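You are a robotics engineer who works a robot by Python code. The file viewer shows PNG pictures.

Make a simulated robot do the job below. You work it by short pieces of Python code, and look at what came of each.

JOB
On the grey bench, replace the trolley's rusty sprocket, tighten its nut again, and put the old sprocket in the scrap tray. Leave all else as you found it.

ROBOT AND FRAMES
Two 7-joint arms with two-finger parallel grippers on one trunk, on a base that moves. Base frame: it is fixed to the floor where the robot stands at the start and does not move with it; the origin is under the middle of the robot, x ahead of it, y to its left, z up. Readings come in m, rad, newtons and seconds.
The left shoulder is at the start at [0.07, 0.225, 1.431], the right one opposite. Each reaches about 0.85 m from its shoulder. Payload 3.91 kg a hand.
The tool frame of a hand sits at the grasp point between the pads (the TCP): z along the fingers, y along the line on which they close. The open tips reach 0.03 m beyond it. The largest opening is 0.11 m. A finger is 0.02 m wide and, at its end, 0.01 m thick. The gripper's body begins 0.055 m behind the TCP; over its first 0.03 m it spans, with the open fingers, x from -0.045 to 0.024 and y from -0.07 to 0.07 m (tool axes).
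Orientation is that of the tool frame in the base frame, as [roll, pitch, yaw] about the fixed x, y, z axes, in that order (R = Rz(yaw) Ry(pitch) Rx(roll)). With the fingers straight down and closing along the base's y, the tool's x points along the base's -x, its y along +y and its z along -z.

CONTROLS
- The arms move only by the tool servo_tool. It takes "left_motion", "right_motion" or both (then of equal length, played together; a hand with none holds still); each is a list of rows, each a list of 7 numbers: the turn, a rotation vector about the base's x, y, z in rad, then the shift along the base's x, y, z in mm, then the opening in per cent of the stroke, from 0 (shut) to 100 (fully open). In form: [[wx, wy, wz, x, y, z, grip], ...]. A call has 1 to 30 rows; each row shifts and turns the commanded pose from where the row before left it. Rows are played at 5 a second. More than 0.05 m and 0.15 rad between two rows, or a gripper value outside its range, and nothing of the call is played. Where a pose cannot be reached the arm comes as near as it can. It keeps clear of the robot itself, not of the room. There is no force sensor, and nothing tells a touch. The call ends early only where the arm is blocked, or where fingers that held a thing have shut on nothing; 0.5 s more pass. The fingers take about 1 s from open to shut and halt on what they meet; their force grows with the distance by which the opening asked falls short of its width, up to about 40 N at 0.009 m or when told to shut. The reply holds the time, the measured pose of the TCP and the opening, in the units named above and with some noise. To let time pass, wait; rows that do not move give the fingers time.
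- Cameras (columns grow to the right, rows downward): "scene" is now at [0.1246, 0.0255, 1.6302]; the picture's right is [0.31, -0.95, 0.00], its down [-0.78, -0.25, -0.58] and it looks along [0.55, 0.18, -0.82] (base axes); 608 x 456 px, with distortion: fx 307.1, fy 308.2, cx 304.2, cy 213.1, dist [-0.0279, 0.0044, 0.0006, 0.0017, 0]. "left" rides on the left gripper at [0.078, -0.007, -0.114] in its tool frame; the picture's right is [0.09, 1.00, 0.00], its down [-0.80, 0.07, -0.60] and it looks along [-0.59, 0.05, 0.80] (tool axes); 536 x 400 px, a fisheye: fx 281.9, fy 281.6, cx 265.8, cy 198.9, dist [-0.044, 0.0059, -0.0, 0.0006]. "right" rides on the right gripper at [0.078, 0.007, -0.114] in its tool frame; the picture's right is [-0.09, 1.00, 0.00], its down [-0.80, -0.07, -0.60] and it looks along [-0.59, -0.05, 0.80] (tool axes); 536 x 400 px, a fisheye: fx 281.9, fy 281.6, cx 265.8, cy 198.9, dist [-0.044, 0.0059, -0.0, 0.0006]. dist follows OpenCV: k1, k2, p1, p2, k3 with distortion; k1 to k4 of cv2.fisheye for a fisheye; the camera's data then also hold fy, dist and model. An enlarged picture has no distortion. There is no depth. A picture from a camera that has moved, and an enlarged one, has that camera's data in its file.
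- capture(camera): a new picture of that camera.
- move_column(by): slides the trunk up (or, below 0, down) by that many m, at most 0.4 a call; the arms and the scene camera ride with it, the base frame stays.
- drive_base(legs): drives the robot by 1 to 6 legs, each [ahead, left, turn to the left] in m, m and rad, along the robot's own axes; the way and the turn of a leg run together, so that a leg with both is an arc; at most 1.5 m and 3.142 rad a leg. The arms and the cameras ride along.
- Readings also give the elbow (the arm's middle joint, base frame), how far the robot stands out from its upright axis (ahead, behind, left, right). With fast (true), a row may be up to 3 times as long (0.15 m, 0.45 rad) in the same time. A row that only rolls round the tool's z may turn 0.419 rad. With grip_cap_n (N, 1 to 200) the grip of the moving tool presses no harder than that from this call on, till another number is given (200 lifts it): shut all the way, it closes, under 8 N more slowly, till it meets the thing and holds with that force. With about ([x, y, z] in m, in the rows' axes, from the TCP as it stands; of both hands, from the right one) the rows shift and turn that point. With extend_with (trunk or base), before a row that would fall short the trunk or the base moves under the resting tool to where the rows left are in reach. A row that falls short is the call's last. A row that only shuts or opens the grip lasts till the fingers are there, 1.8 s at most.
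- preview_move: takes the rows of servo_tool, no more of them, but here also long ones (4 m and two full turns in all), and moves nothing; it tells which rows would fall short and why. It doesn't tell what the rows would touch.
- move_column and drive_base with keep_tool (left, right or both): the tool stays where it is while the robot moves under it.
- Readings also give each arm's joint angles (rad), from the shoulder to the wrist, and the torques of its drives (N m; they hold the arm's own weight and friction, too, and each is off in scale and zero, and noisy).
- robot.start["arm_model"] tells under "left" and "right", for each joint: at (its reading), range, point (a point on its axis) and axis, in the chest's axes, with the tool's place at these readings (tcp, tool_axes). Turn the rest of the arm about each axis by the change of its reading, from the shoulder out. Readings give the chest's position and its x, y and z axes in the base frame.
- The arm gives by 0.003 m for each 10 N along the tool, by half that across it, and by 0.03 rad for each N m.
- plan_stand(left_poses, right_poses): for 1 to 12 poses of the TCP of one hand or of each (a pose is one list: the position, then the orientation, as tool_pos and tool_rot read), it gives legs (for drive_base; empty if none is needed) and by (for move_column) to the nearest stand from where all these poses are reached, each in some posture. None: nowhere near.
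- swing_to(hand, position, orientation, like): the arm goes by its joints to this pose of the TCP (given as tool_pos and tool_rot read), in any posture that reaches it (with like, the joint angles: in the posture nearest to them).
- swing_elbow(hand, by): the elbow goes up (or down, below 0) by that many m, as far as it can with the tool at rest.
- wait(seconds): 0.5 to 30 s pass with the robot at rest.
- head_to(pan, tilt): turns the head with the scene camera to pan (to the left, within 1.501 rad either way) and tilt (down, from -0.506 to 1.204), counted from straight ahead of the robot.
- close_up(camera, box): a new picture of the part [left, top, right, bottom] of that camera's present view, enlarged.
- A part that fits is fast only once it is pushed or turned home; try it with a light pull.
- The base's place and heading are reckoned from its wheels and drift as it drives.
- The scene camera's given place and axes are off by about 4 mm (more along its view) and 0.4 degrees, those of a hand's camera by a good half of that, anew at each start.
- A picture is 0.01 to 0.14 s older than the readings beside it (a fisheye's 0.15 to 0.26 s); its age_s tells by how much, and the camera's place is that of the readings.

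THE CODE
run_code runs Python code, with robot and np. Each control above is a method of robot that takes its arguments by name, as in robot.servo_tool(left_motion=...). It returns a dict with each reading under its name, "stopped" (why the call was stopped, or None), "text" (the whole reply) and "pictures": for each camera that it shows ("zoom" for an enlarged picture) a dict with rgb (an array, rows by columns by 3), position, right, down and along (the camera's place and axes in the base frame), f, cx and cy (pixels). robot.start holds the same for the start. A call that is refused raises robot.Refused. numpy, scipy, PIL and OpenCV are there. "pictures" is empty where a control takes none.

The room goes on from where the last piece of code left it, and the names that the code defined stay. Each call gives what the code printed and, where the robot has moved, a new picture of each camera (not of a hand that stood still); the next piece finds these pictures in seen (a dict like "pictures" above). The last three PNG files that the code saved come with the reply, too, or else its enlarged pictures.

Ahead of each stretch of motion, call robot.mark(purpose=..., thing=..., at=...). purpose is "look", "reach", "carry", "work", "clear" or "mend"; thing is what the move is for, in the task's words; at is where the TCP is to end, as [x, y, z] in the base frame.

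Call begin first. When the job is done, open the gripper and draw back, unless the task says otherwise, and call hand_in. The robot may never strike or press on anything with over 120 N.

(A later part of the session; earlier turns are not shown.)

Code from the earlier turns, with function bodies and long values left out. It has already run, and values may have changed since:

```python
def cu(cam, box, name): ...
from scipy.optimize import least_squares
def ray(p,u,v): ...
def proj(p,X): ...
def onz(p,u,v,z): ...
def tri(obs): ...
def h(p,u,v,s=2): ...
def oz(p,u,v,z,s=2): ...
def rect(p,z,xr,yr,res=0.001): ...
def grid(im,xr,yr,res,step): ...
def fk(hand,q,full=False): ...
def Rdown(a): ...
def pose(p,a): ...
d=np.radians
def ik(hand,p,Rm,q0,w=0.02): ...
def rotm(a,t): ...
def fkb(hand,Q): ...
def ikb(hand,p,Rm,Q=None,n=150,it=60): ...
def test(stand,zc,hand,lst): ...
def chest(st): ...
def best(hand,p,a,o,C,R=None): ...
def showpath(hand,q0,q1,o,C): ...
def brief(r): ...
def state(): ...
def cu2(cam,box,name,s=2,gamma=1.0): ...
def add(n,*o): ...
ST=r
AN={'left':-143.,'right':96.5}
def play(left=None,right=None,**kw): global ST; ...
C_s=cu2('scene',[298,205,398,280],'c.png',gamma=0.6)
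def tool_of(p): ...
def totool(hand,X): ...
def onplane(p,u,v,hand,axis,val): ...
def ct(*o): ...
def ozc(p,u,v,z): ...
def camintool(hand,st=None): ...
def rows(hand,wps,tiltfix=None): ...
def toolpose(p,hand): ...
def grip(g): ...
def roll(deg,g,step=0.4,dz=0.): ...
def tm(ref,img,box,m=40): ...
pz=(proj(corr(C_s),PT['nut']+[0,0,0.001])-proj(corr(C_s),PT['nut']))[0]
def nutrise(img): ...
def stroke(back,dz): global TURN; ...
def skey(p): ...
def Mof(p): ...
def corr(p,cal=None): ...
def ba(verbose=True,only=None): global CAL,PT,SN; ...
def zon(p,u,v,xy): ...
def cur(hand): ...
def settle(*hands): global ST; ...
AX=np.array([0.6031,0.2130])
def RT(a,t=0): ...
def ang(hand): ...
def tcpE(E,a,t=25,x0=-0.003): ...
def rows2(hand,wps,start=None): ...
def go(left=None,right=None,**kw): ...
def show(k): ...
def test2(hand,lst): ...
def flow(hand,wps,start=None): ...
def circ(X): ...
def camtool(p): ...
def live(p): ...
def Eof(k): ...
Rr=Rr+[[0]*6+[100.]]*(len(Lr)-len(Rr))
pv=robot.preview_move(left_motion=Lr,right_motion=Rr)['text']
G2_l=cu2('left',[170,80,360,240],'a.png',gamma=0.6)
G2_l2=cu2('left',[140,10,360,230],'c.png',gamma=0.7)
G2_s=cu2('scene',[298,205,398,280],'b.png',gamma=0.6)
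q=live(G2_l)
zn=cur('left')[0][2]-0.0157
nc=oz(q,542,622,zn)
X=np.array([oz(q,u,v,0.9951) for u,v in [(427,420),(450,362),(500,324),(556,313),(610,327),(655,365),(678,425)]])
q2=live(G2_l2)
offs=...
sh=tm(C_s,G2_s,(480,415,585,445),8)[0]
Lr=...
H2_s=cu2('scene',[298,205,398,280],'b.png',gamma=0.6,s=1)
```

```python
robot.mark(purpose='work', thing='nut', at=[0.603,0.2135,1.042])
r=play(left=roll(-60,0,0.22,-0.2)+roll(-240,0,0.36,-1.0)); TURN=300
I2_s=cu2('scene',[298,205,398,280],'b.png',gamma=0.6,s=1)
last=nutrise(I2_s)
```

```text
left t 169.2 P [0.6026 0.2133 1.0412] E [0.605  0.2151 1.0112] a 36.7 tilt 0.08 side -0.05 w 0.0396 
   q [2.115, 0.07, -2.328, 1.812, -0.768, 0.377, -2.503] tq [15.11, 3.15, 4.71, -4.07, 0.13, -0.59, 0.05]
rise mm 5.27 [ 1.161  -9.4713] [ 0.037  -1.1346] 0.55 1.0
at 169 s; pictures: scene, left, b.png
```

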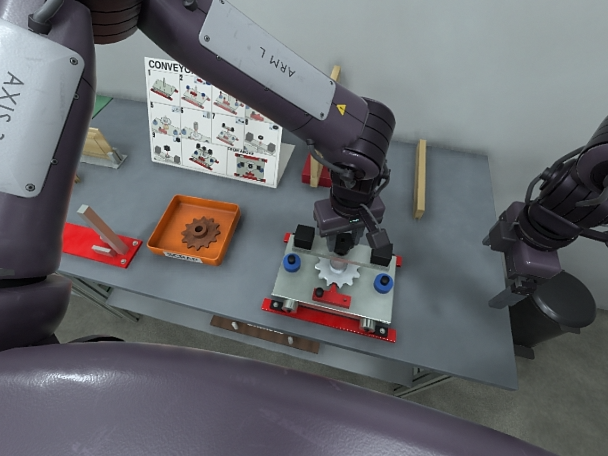

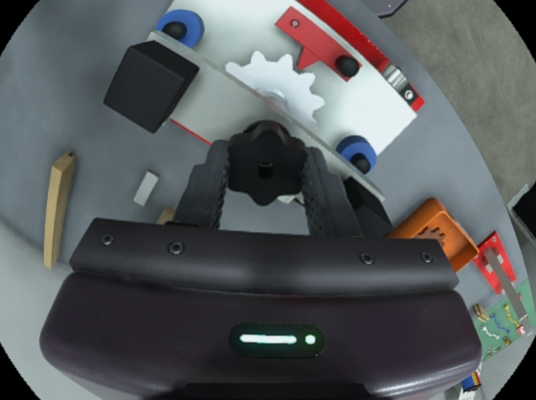

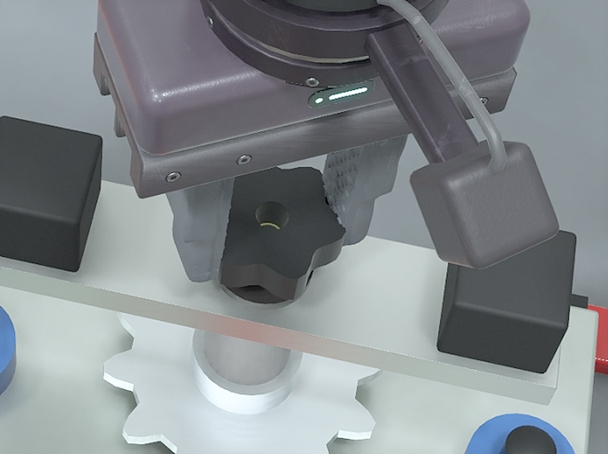

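```python
def nutrise(img):
    a,m1=tm(C_s,img,(240,180,318,292),25); b,m2=tm(C_s,img,(430,300,590,410),14); c,m3=tm(C_s,img,(480,415,585,445),8)
    v=(a-b)@pz/(pz@pz); print('rise mm %.2f'%v,a,b,c,round(m1,2),round(m2,2)); return v
last=nutrise(I2_s); up=1.8
for i in range(3):
    robot.mark(purpose='work', thing='nut', at=[0.603,0.2135,1.036+(last-1.25)/1000])
    pre=[[0,0,0,0,0,up,0]] if up else []
    r=play(left=pre+grip(52)+roll(300,52,0.41)+grip(0)); up=0
    r=play(left=roll(-300,0,0.38,-1.25)); TURN+=300
    I2_s=cu2('scene',[298,205,398,280],'b.png',gamma=0.6,s=1)
    v=nutrise(I2_s); step=last-v; last=v
    if r['stopped'] or step<0.7 or last<1.7 or abs(r['left_joint torques'][6])>0.4: break
I2_l=cu2('left',[170,80,360,240],'a.png',gamma=0.6,s=1); print(TURN)
```

```text
rise mm 5.64 [ 1.7164 -9.9661] [ 0.037  -1.1346] [-0.8915 -2.1356] 0.63 1.0
left t 174.2 P [0.6045 0.213  1.0407] E [0.6073 0.2117 1.0107] a -23.0 tilt -0.13 side -0.25 w 0.0396 
   q [1.761, 0.271, -1.906, 1.74, -1.257, 0.131, 2.512] tq [16.71, 2.17, 7.69, -1.1, -0.58, 0.21, 0.09]
left t 177.4 P [0.6028 0.2126 1.0399] E [0.6052 0.2143 1.0099] a 36.9 tilt 0.02 side -0.24 w 0.0396 
   q [2.114, 0.075, -2.325, 1.815, -0.771, 0.367, -2.503] tq [15.35, 3.21, 5.85, -2.5, 0.37, -0.03, 0.12]
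rise mm 3.71 [ 0.992  -6.3338] [ 1.081  -0.2992] [-0.0679 -1.5102] 0.59 1.0
left t 182.2 P [0.6044 0.2126 1.0387] E [0.607  0.2114 1.0087] a -23.1 tilt 0.23 side -0.13 w 0.0396 
   q [1.766, 0.265, -1.911, 1.735, -1.255, 0.138, 2.51] tq [16.59, 1.91, 7.28, -1.14, -0.7, 0.08, 0.12]
left t 185.4 P [0.6043 0.2134 1.0379] E [0.6067 0.2151 1.0078] a 36.9 tilt 0.21 side -0.07 w 0.0396 
   q [2.105, 0.079, -2.32, 1.81, -0.78, 0.368, -2.512] tq [16.51, 3.59, 6.25, -2.58, 0.29, 0.02, 0.12]
rise mm 3.04 [ 0.9933 -5.6898] [ 1.2539 -0.702 ] [ 0.1266 -1.8776] 0.62 1.0
900
at 185 s; pictures: scene, left, b.png, a.png
```

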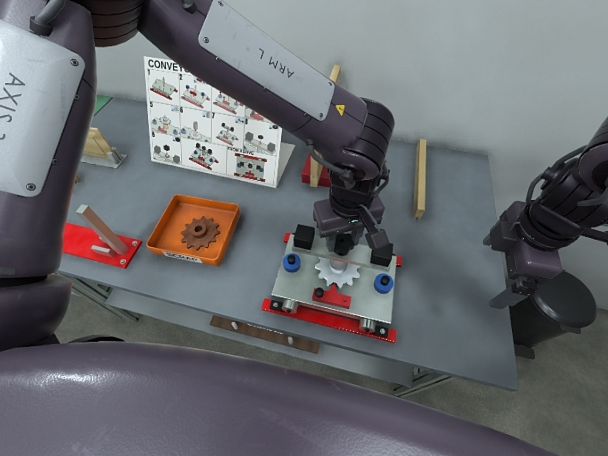

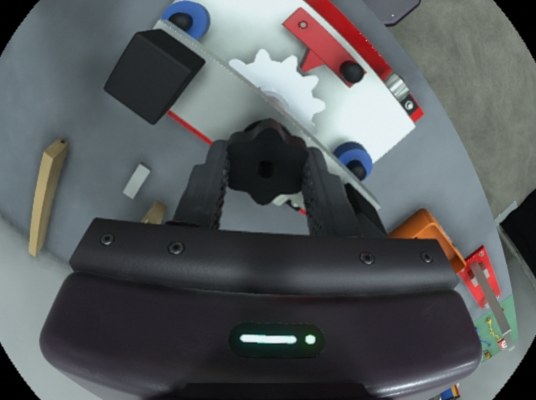

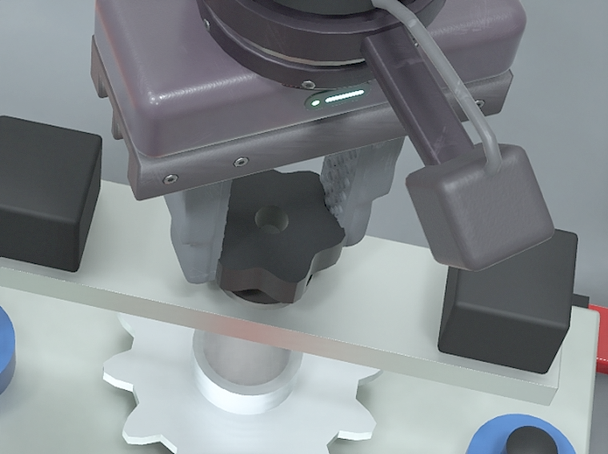

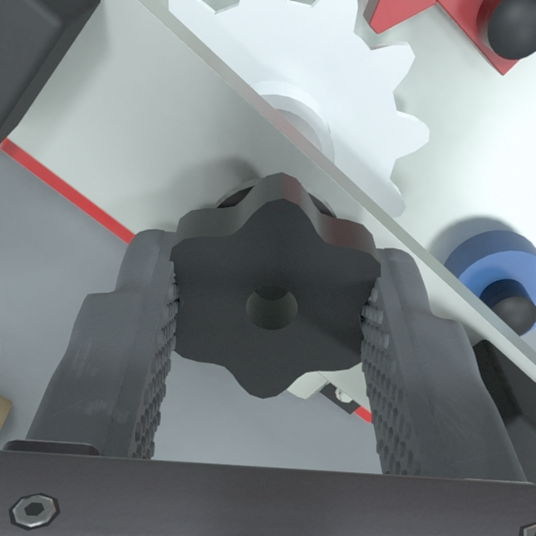

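```python
robot.mark(purpose='work', thing='nut', at=[0.603,0.2135,1.0375])
r=play(left=grip(52)+roll(300,52,0.41)+grip(0))
r=play(left=roll(-300,0,0.38,-1.2)); TURN+=300
settle()
I2_s=cu2('scene',[298,205,398,280],'b.png',gamma=0.6,s=2)
last=nutrise(I2_s); print(TURN, ST['left_joint torques'])
I2_l=cu2('left',[170,80,360,240],'a.png',gamma=0.6,s=2)
```

```text
left t 190.3 P [0.6025 0.2126 1.0381] E [0.6052 0.2114 1.0081] a -23.0 tilt 0.08 side -0.10 w 0.0396 
   q [1.794, 0.255, -1.95, 1.742, -1.215, 0.159, 2.525] tq [15.78, 2.19, 6.6, -0.62, -0.41, 0.12, 0.08]
left t 193.5 P [0.6029 0.2132 1.0374] E [0.6052 0.215  1.0073] a 36.8 tilt 0.15 side -0.05 w 0.0396 
   q [2.105, 0.075, -2.327, 1.81, -0.771, 0.365, -2.508] tq [15.58, 2.54, 5.61, -2.43, 0.08, -0.05, 0.18]
rise mm 1.66 [ 0.8017 -1.8622] [1.5386 0.9823] [ 0.3086 -0.2327] 0.74 0.99
1200 [15.18, 3.19, 5.54, -2.93, 0.17, 0.04, 0.19]
at 194 s; pictures: scene, b.png, a.png
```

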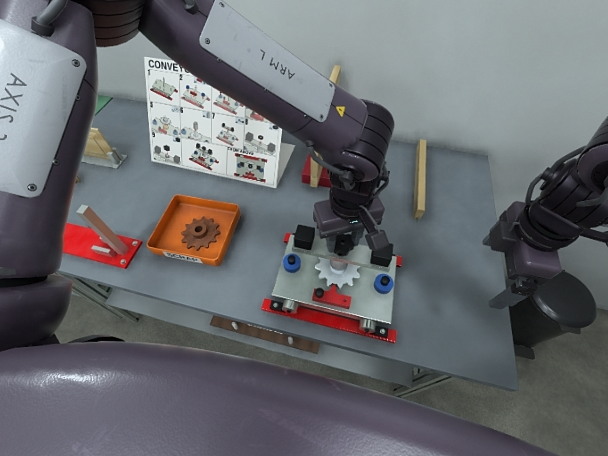

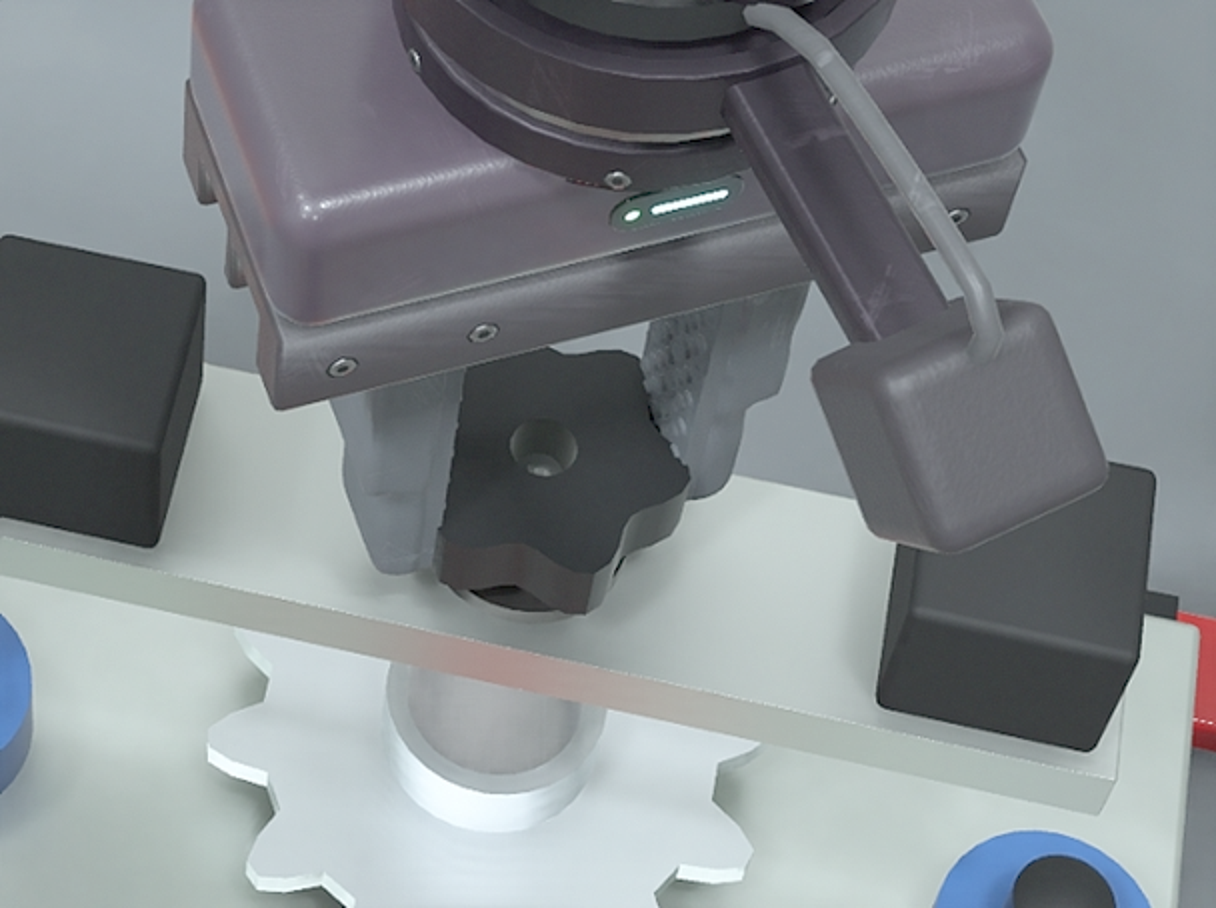

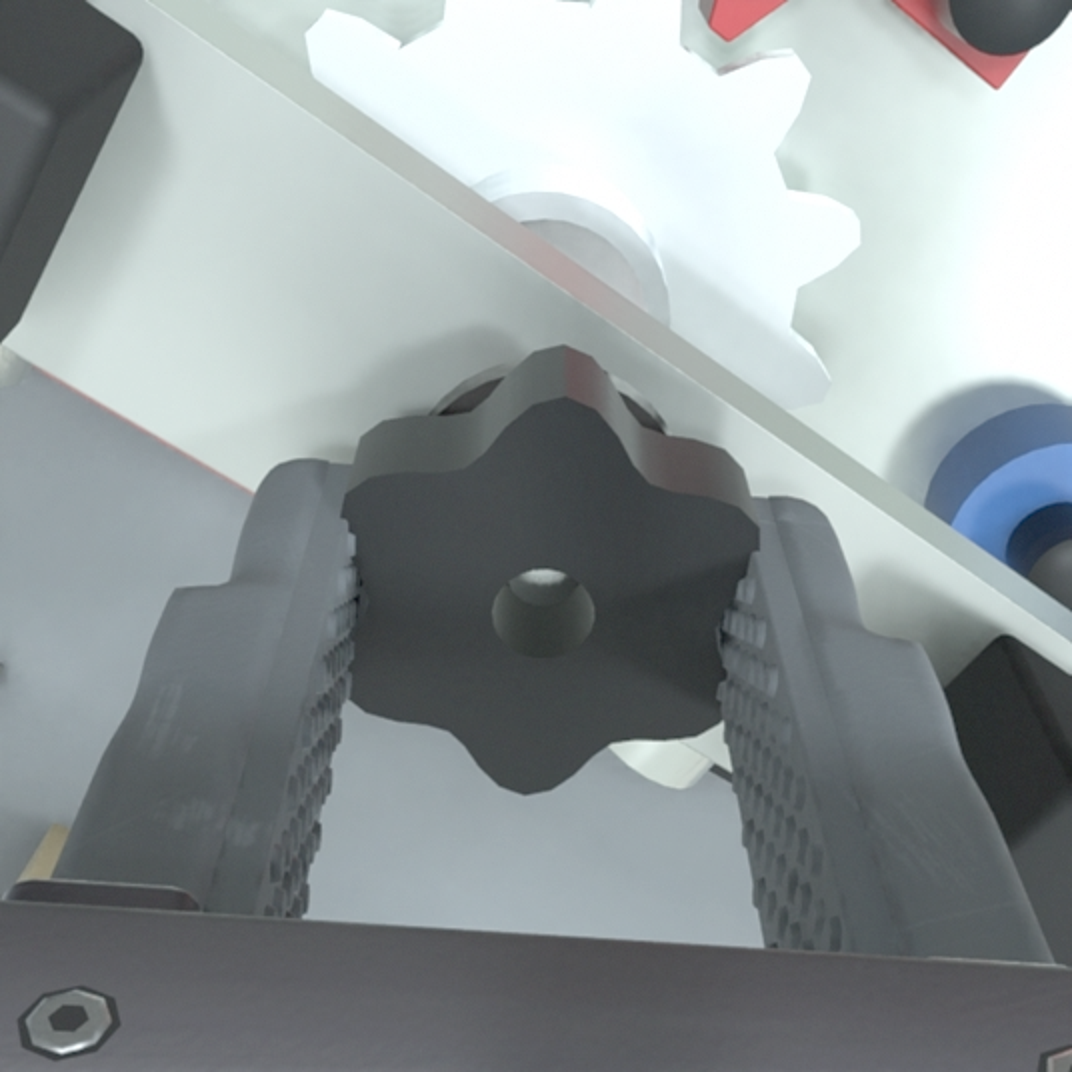

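```python
robot.mark(purpose='work', thing='nut', at=[0.603,0.2135,1.036])
r=play(left=grip(52)+roll(300,52,0.41,-0.3)+grip(0))
def tstep(deg,rate):
    global TURN
    r=play(left=roll(-deg,0,rate,-deg/240)); TURN+=deg
    tq=r['left_joint torques'][6]-0.12; lag=(ang('left')-AN['left']+180)%360-180
    print('  TURN',TURN,'torque %.2f lag %.1f'%(tq,lag),'w',r['left_gripper_width'])
    return r,tq,lag
for deg,rate in ((200,0.36),(40,0.18),(20,0.12),(20,0.12),(20,0.12)):
    r,tq,lag=tstep(deg,rate)
    if r['stopped'] or abs(tq)>0.3 or abs(lag)>1.2: break
settle()
I2_s=cu2('scene',[298,205,398,280],'b.png',gamma=0.6,s=1)
last=nutrise(I2_s)
I2_l=cu2('left',[170,80,360,240],'a.png',gamma=0.6,s=1)
```

```text
left t 198.6 P [0.6038 0.2125 1.0368] E [0.6065 0.2112 1.0068] a -23.2 tilt 0.00 side -0.17 w 0.0396 
   q [1.782, 0.258, -1.946, 1.738, -1.218, 0.148, 2.517] tq [17.4, 3.35, 7.45, -1.84, -0.48, -0.25, 0.06]
left t 201.0 P [0.6022 0.2143 1.0347] E [0.6001 0.2165 1.0047] a 136.8 tilt -0.03 side -0.21 w 0.0396 
   q [2.051, 0.112, -2.264, 1.799, -0.86, 0.326, -0.803] tq [17.26, 3.86, 6.18, -4.81, -0.12, -0.39, -0.04]
  TURN 1400 torque -0.16 lag -0.2 w 0.0396
left t 202.2 P [0.6028 0.2142 1.0344] E [0.6026 0.2172 1.0045] a 96.9 tilt -0.03 side -0.20 w 0.0396 
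   q [2.056, 0.106, -2.276, 1.801, -0.843, 0.33, -1.494] tq [17.31, 4.69, 5.97, -3.67, 0.11, -0.43, -0.01]
  TURN 1440 torque -0.13 lag -0.1 w 0.0396
left t 203.1 P [0.603  0.2143 1.0361] E [0.6038 0.2172 1.0061] a 78.0 tilt -0.03 side -0.26 w 0.0396 
   q [2.054, 0.11, -2.271, 1.803, -0.848, 0.326, -1.826] tq [17.43, 2.99, 6.4, -2.63, 0.5, -0.41, -0.55]
  TURN 1460 torque -0.67 lag 1.0 w 0.0396
rise mm -3.42 [11.0578  9.1445] [1.4717 1.7421] [0.2668 0.1591] 0.34 0.99
at 204 s; pictures: scene, left, b.png, a.png
```

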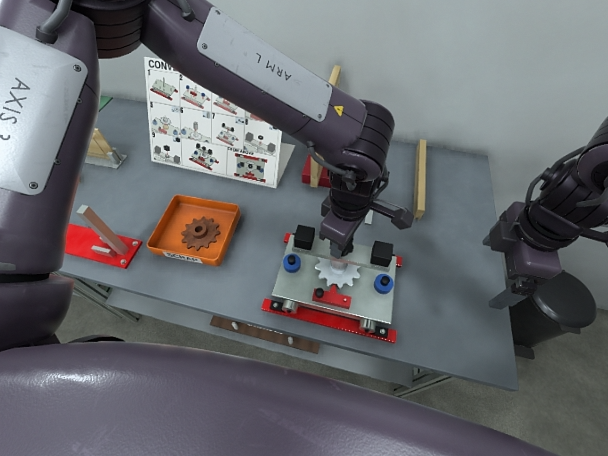

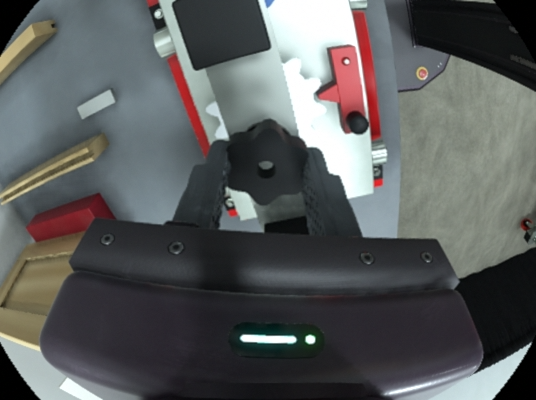

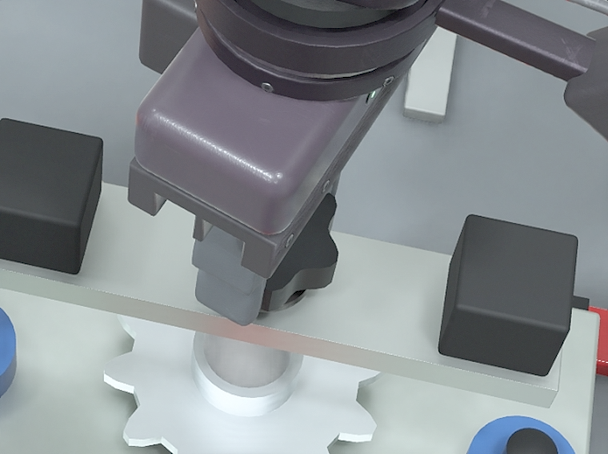

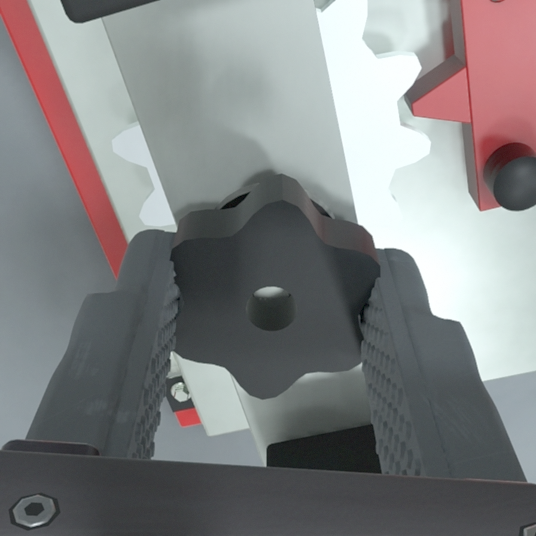

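```python
for deg in (8,8,8,8,8):
    r,tq,lag=tstep(deg,0.07)
    if r['stopped'] or abs(tq)>1.3 or abs(lag)>2.5 or r['left_gripper_width']>0.0405: break
settle('left')
I2_s=cu2('scene',[298,205,398,280],'b.png',gamma=0.6,s=1)
I2_l=cu2('left',[170,80,360,240],'a.png',gamma=0.6,s=1)
```

```text
left t 204.3 P [0.6031 0.2146 1.036 ] E [0.6041 0.2174 1.006 ] a 70.6 tilt 0.06 side -0.04 w 0.0396 
   q [2.068, 0.099, -2.29, 1.803, -0.824, 0.34, -1.944] tq [16.7, 2.03, 6.18, -2.58, 0.36, -0.46, -0.66]
  TURN 1468 torque -0.78 lag 1.6 w 0.0396
left t 205.1 P [0.6032 0.2142 1.0359] E [0.6044 0.2168 1.0059] a 63.1 tilt 0.19 side 0.17 w 0.0396 
   q [2.051, 0.11, -2.269, 1.794, -0.852, 0.337, -2.093] tq [17.23, 1.95, 7.03, -3.72, 0.12, 0.15, -1.14]
  TURN 1476 torque -1.26 lag 2.1 w 0.0396
left t 205.8 P [0.6029 0.2141 1.0361] E [0.6045 0.2167 1.0061] a 55.8 tilt 0.05 side 0.21 w 0.0398 
   q [2.066, 0.094, -2.286, 1.798, -0.831, 0.346, -2.206] tq [17.21, 2.85, 6.39, -2.5, 0.95, -0.46, -1.54]
  TURN 1484 torque -1.66 lag 2.8 w 0.0398
left t 206.3 P [0.603  0.2141 1.0359] E [0.6045 0.2167 1.0059] a 55.5 tilt 0.02 side 0.24 w 0.0397 
   q [2.066, 0.093, -2.288, 1.796, -0.831, 0.347, -2.215] tq [16.76, 4.18, 6.72, -2.08, 1.1, -0.8, -1.26]
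at 206 s; pictures: scene, left, b.png, a.png
```

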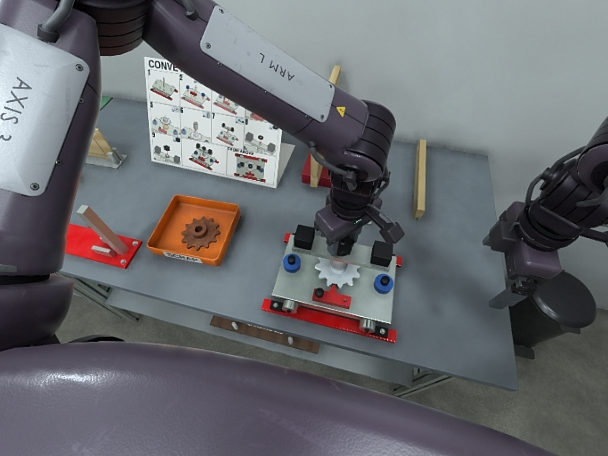

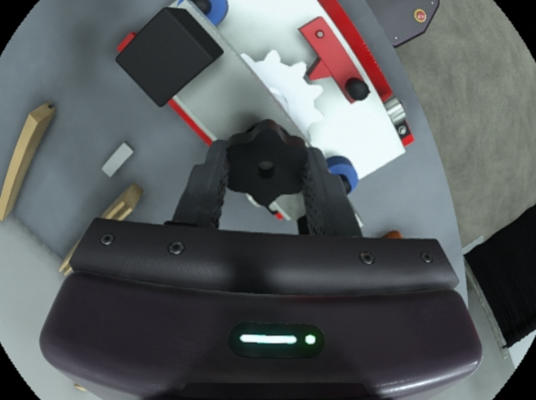

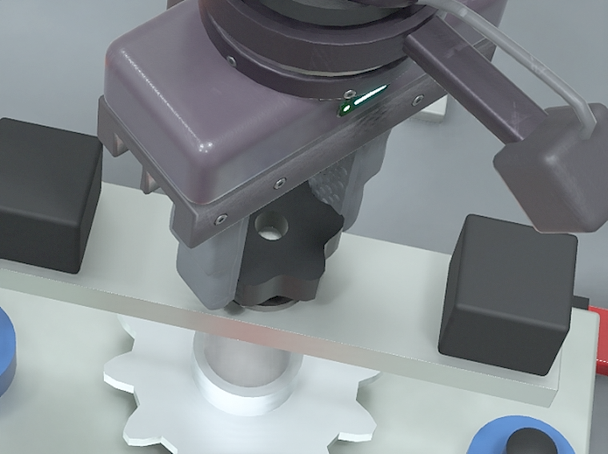

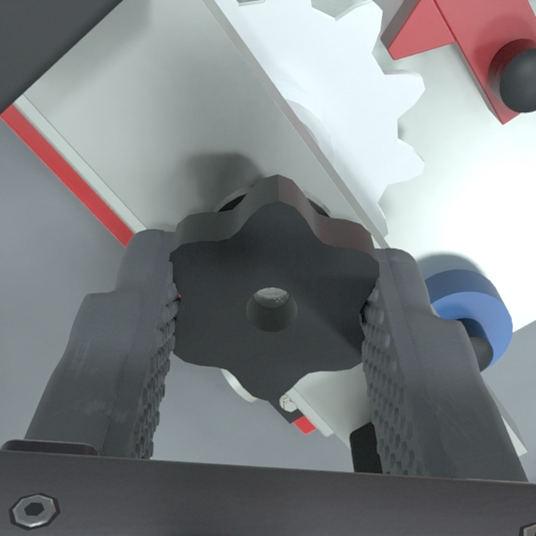

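```python
for deg in (7,7,6):
    r,tq,lag=tstep(deg,0.07)
    if r['stopped'] or abs(tq)>2.1 or lag>4.5 or r['left_gripper_width']>0.0404: break
settle('left')
I2_s=cu2('scene',[298,205,398,280],'b.png',gamma=0.6,s=1)
I2_l=cu2('left',[170,80,360,240],'a.png',gamma=0.6,s=1)
```

```text
left t 207.2 P [0.6032 0.2141 1.0359] E [0.6051 0.2165 1.0059] a 49.1 tilt -0.00 side 0.33 w 0.0403 
   q [2.079, 0.082, -2.304, 1.798, -0.81, 0.354, -2.313] tq [17.19, 1.99, 6.71, -2.19, 0.55, -0.42, -1.68]
  TURN 1491 torque -1.80 lag 3.1 w 0.0403
left t 207.8 P [0.6032 0.2132 1.0352] E [0.6053 0.2153 1.0052] a 42.8 tilt 0.06 side 0.16 w 0.0409 
   q [2.091, 0.075, -2.318, 1.803, -0.787, 0.36, -2.41] tq [17.7, 1.45, 5.94, -3.47, 0.11, -0.02, -1.82]
  TURN 1498 torque -1.94 lag 3.8 w 0.0409
left t 208.3 P [0.6029 0.2134 1.0353] E [0.605  0.2154 1.0053] a 42.4 tilt 0.02 side 0.20 w 0.041 
   q [2.093, 0.073, -2.32, 1.803, -0.785, 0.361, -2.423] tq [17.33, 1.49, 6.14, -3.63, 0.37, -0.05, -1.62]
at 208 s; pictures: scene, left, b.png, a.png
```

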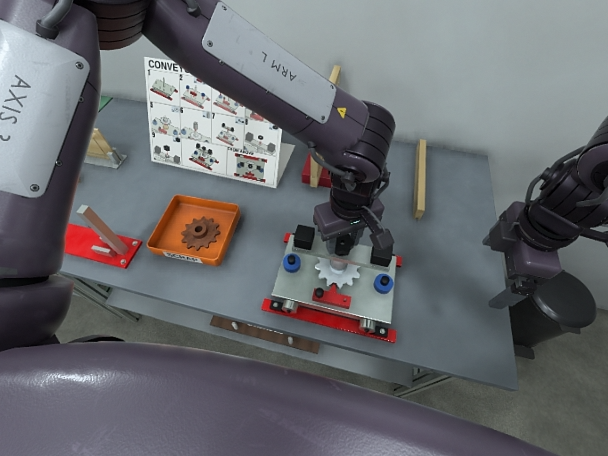

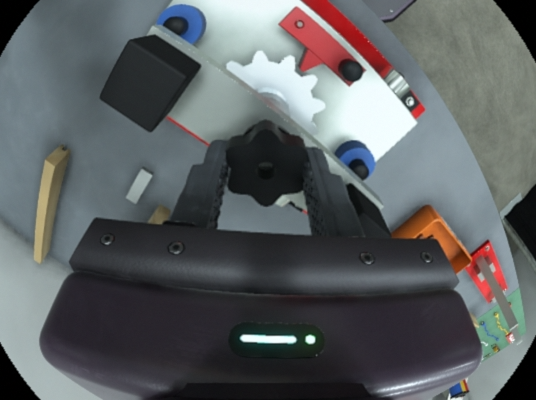

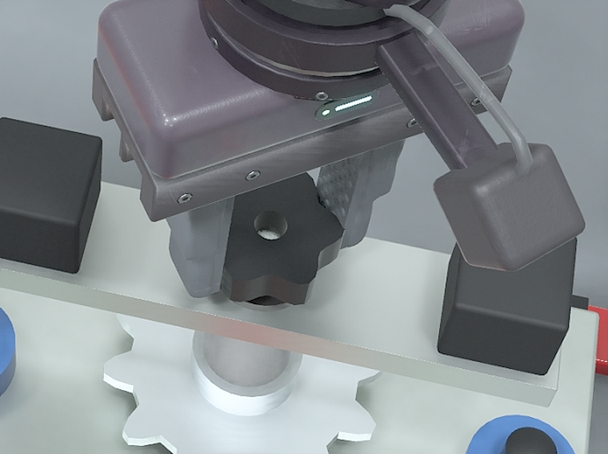

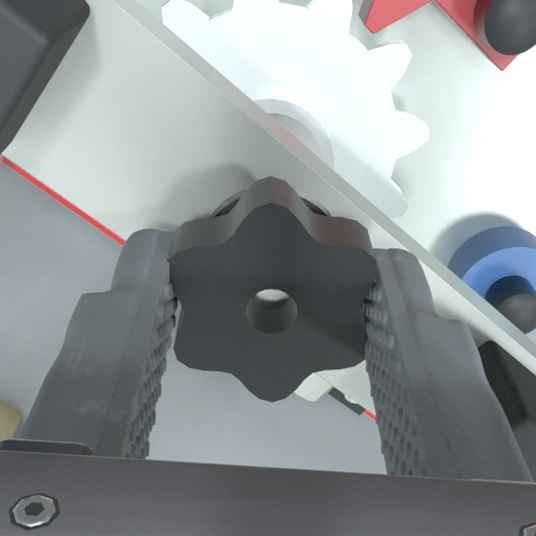

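```python
robot.mark(purpose='clear', thing='nut', at=[0.57,0.40,1.11])
r=play(left=[[0,0,float(d(3)),0,0,0,36],[0,0,0,0,0,0,54]])
P0=cur('left')[0]
Lr=flow('left',[(4,P0+[0,0,0.055],None,None,56),(12,[0.57,0.40,1.11],None,None,100)])
pv=robot.preview_move(left_motion=Lr)['text'];print(pv); assert 'every row' in pv
r=go(left=Lr); settle('left','right')
Fin1=cu2('scene',[255,222,415,348],'a.png',gamma=0.8)
Fin2=cu2('scene',[298,205,398,280],'b.png',gamma=0.6)
Fin3=cu2('scene',[135,185,275,295],'c.png',s=1)
```

```text
left t 209.1 P [0.6038 0.2133 1.0355] E [0.6059 0.2154 1.0054] a 42.0 tilt 0.14 side 0.28 w 0.0597 
   q [2.093, 0.072, -2.32, 1.799, -0.785, 0.365, -2.424] tq [16.08, 3.01, 5.26, -2.34, 0.03, 0.04, 0.1]
every row is in reach
left t 212.4 P [0.5695 0.3999 1.1096] E [0.5717 0.4018 1.0796] a 41.9 tilt 0.24 side -0.06 w 0.1081 
   q [2.292, 0.759, -2.335, 2.084, -1.126, 0.328, -2.897] tq [13.23, -2.14, 6.5, -2.84, 0.05, -0.02, 0.1]
left t 212.9 P [0.5694 0.3998 1.1097] E [0.5716 0.4017 1.0797] a 41.9 tilt 0.23 side -0.05 w 0.1081 
   q [2.292, 0.759, -2.335, 2.084, -1.126, 0.328, -2.896] tq [13.63, -1.71, 6.65, -2.37, 0.01, 0.08, 0.15]
right t 212.9 P [ 0.621  -0.0489  1.0807] E [ 0.6206 -0.0458  1.0507] a 97.4 tilt -0.21 side 0.15 w 0.1084 
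   q [2.047, 0.951, -2.133, 2.053, -1.297, 0.164, 1.037] tq [12.23, -2.4, 7.6, -1.13, -0.04, 0.09, -0.1]
at 213 s; pictures: scene, left, a.png, b.png, c.png
```

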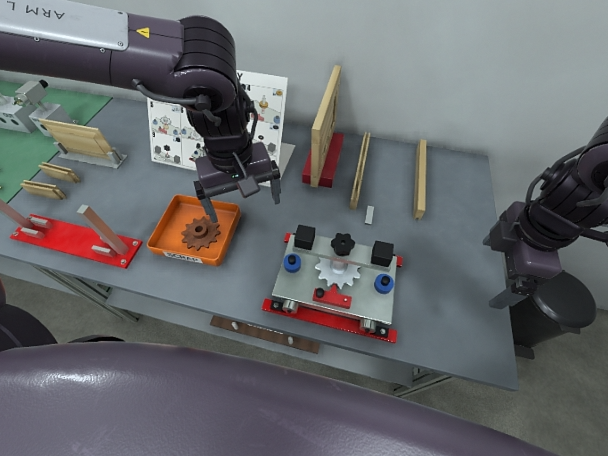

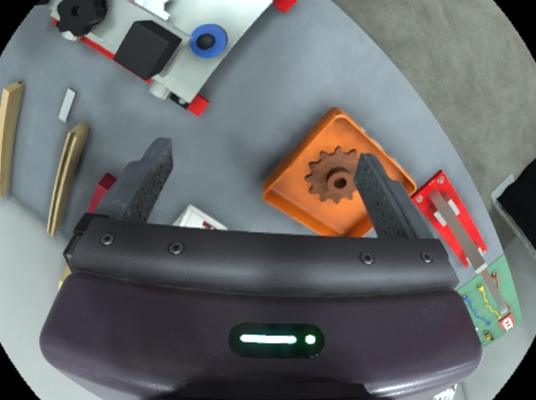

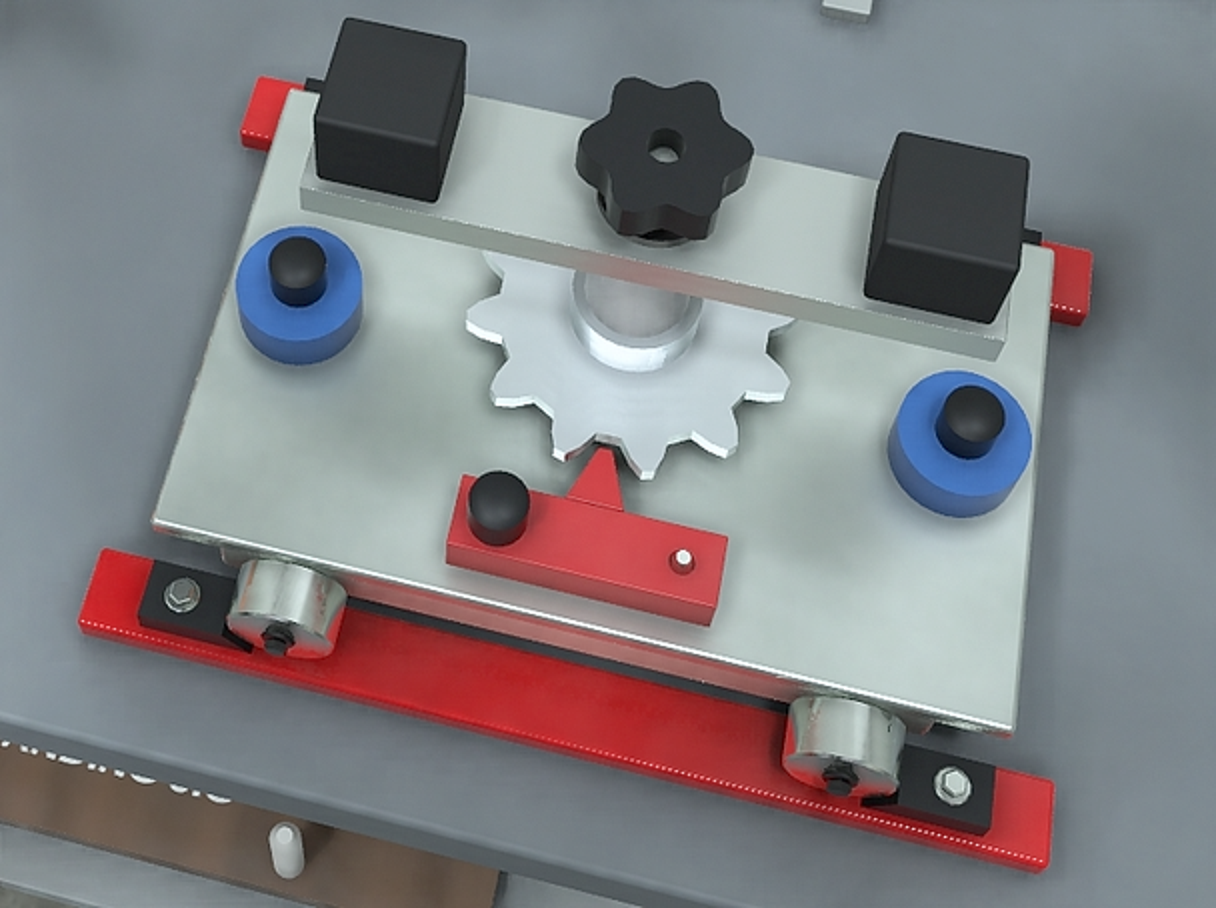

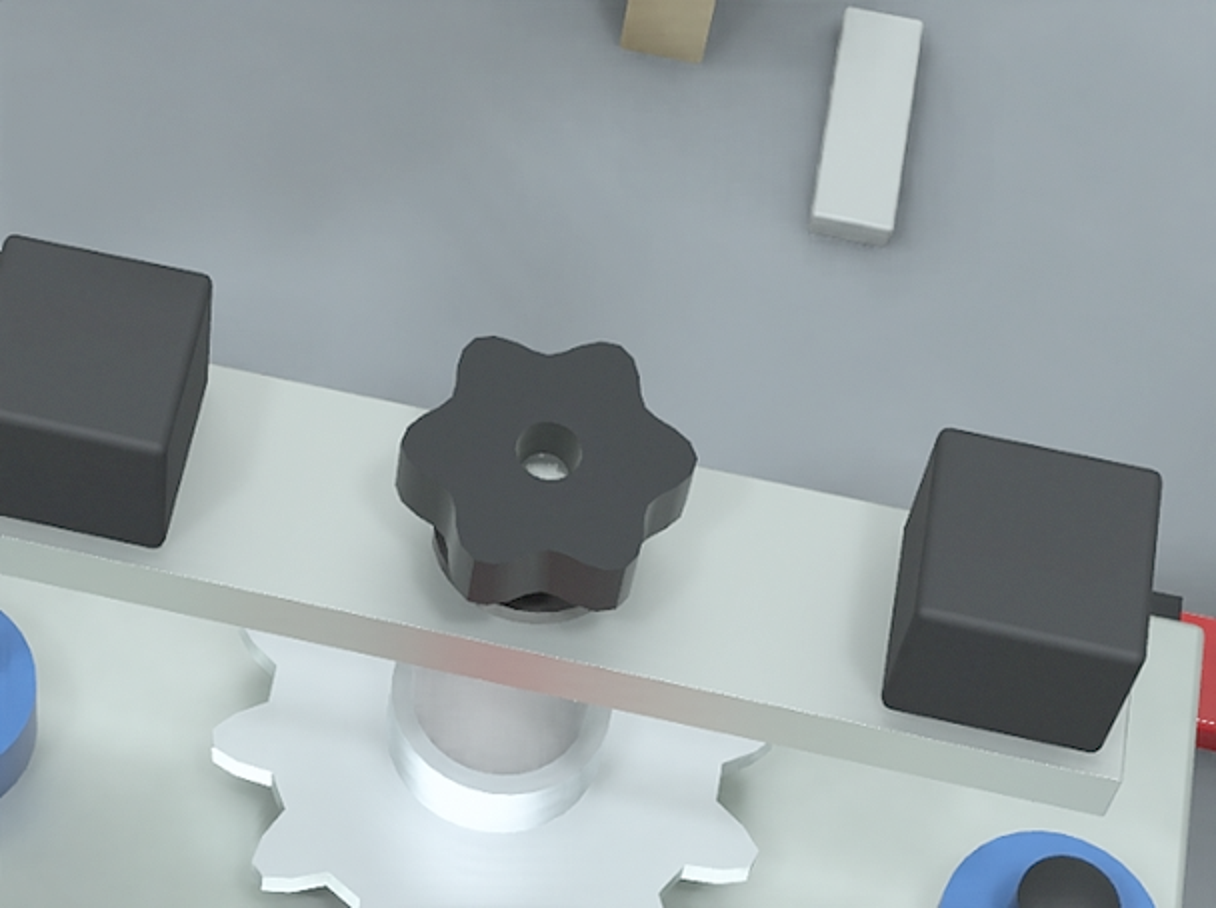

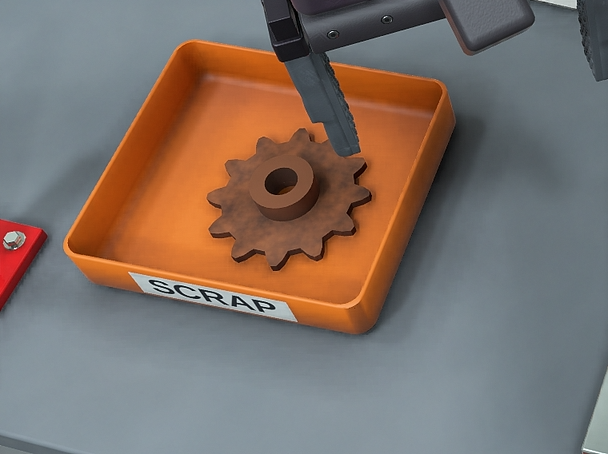

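Request:
hand_in()

```text
Handed in.
```

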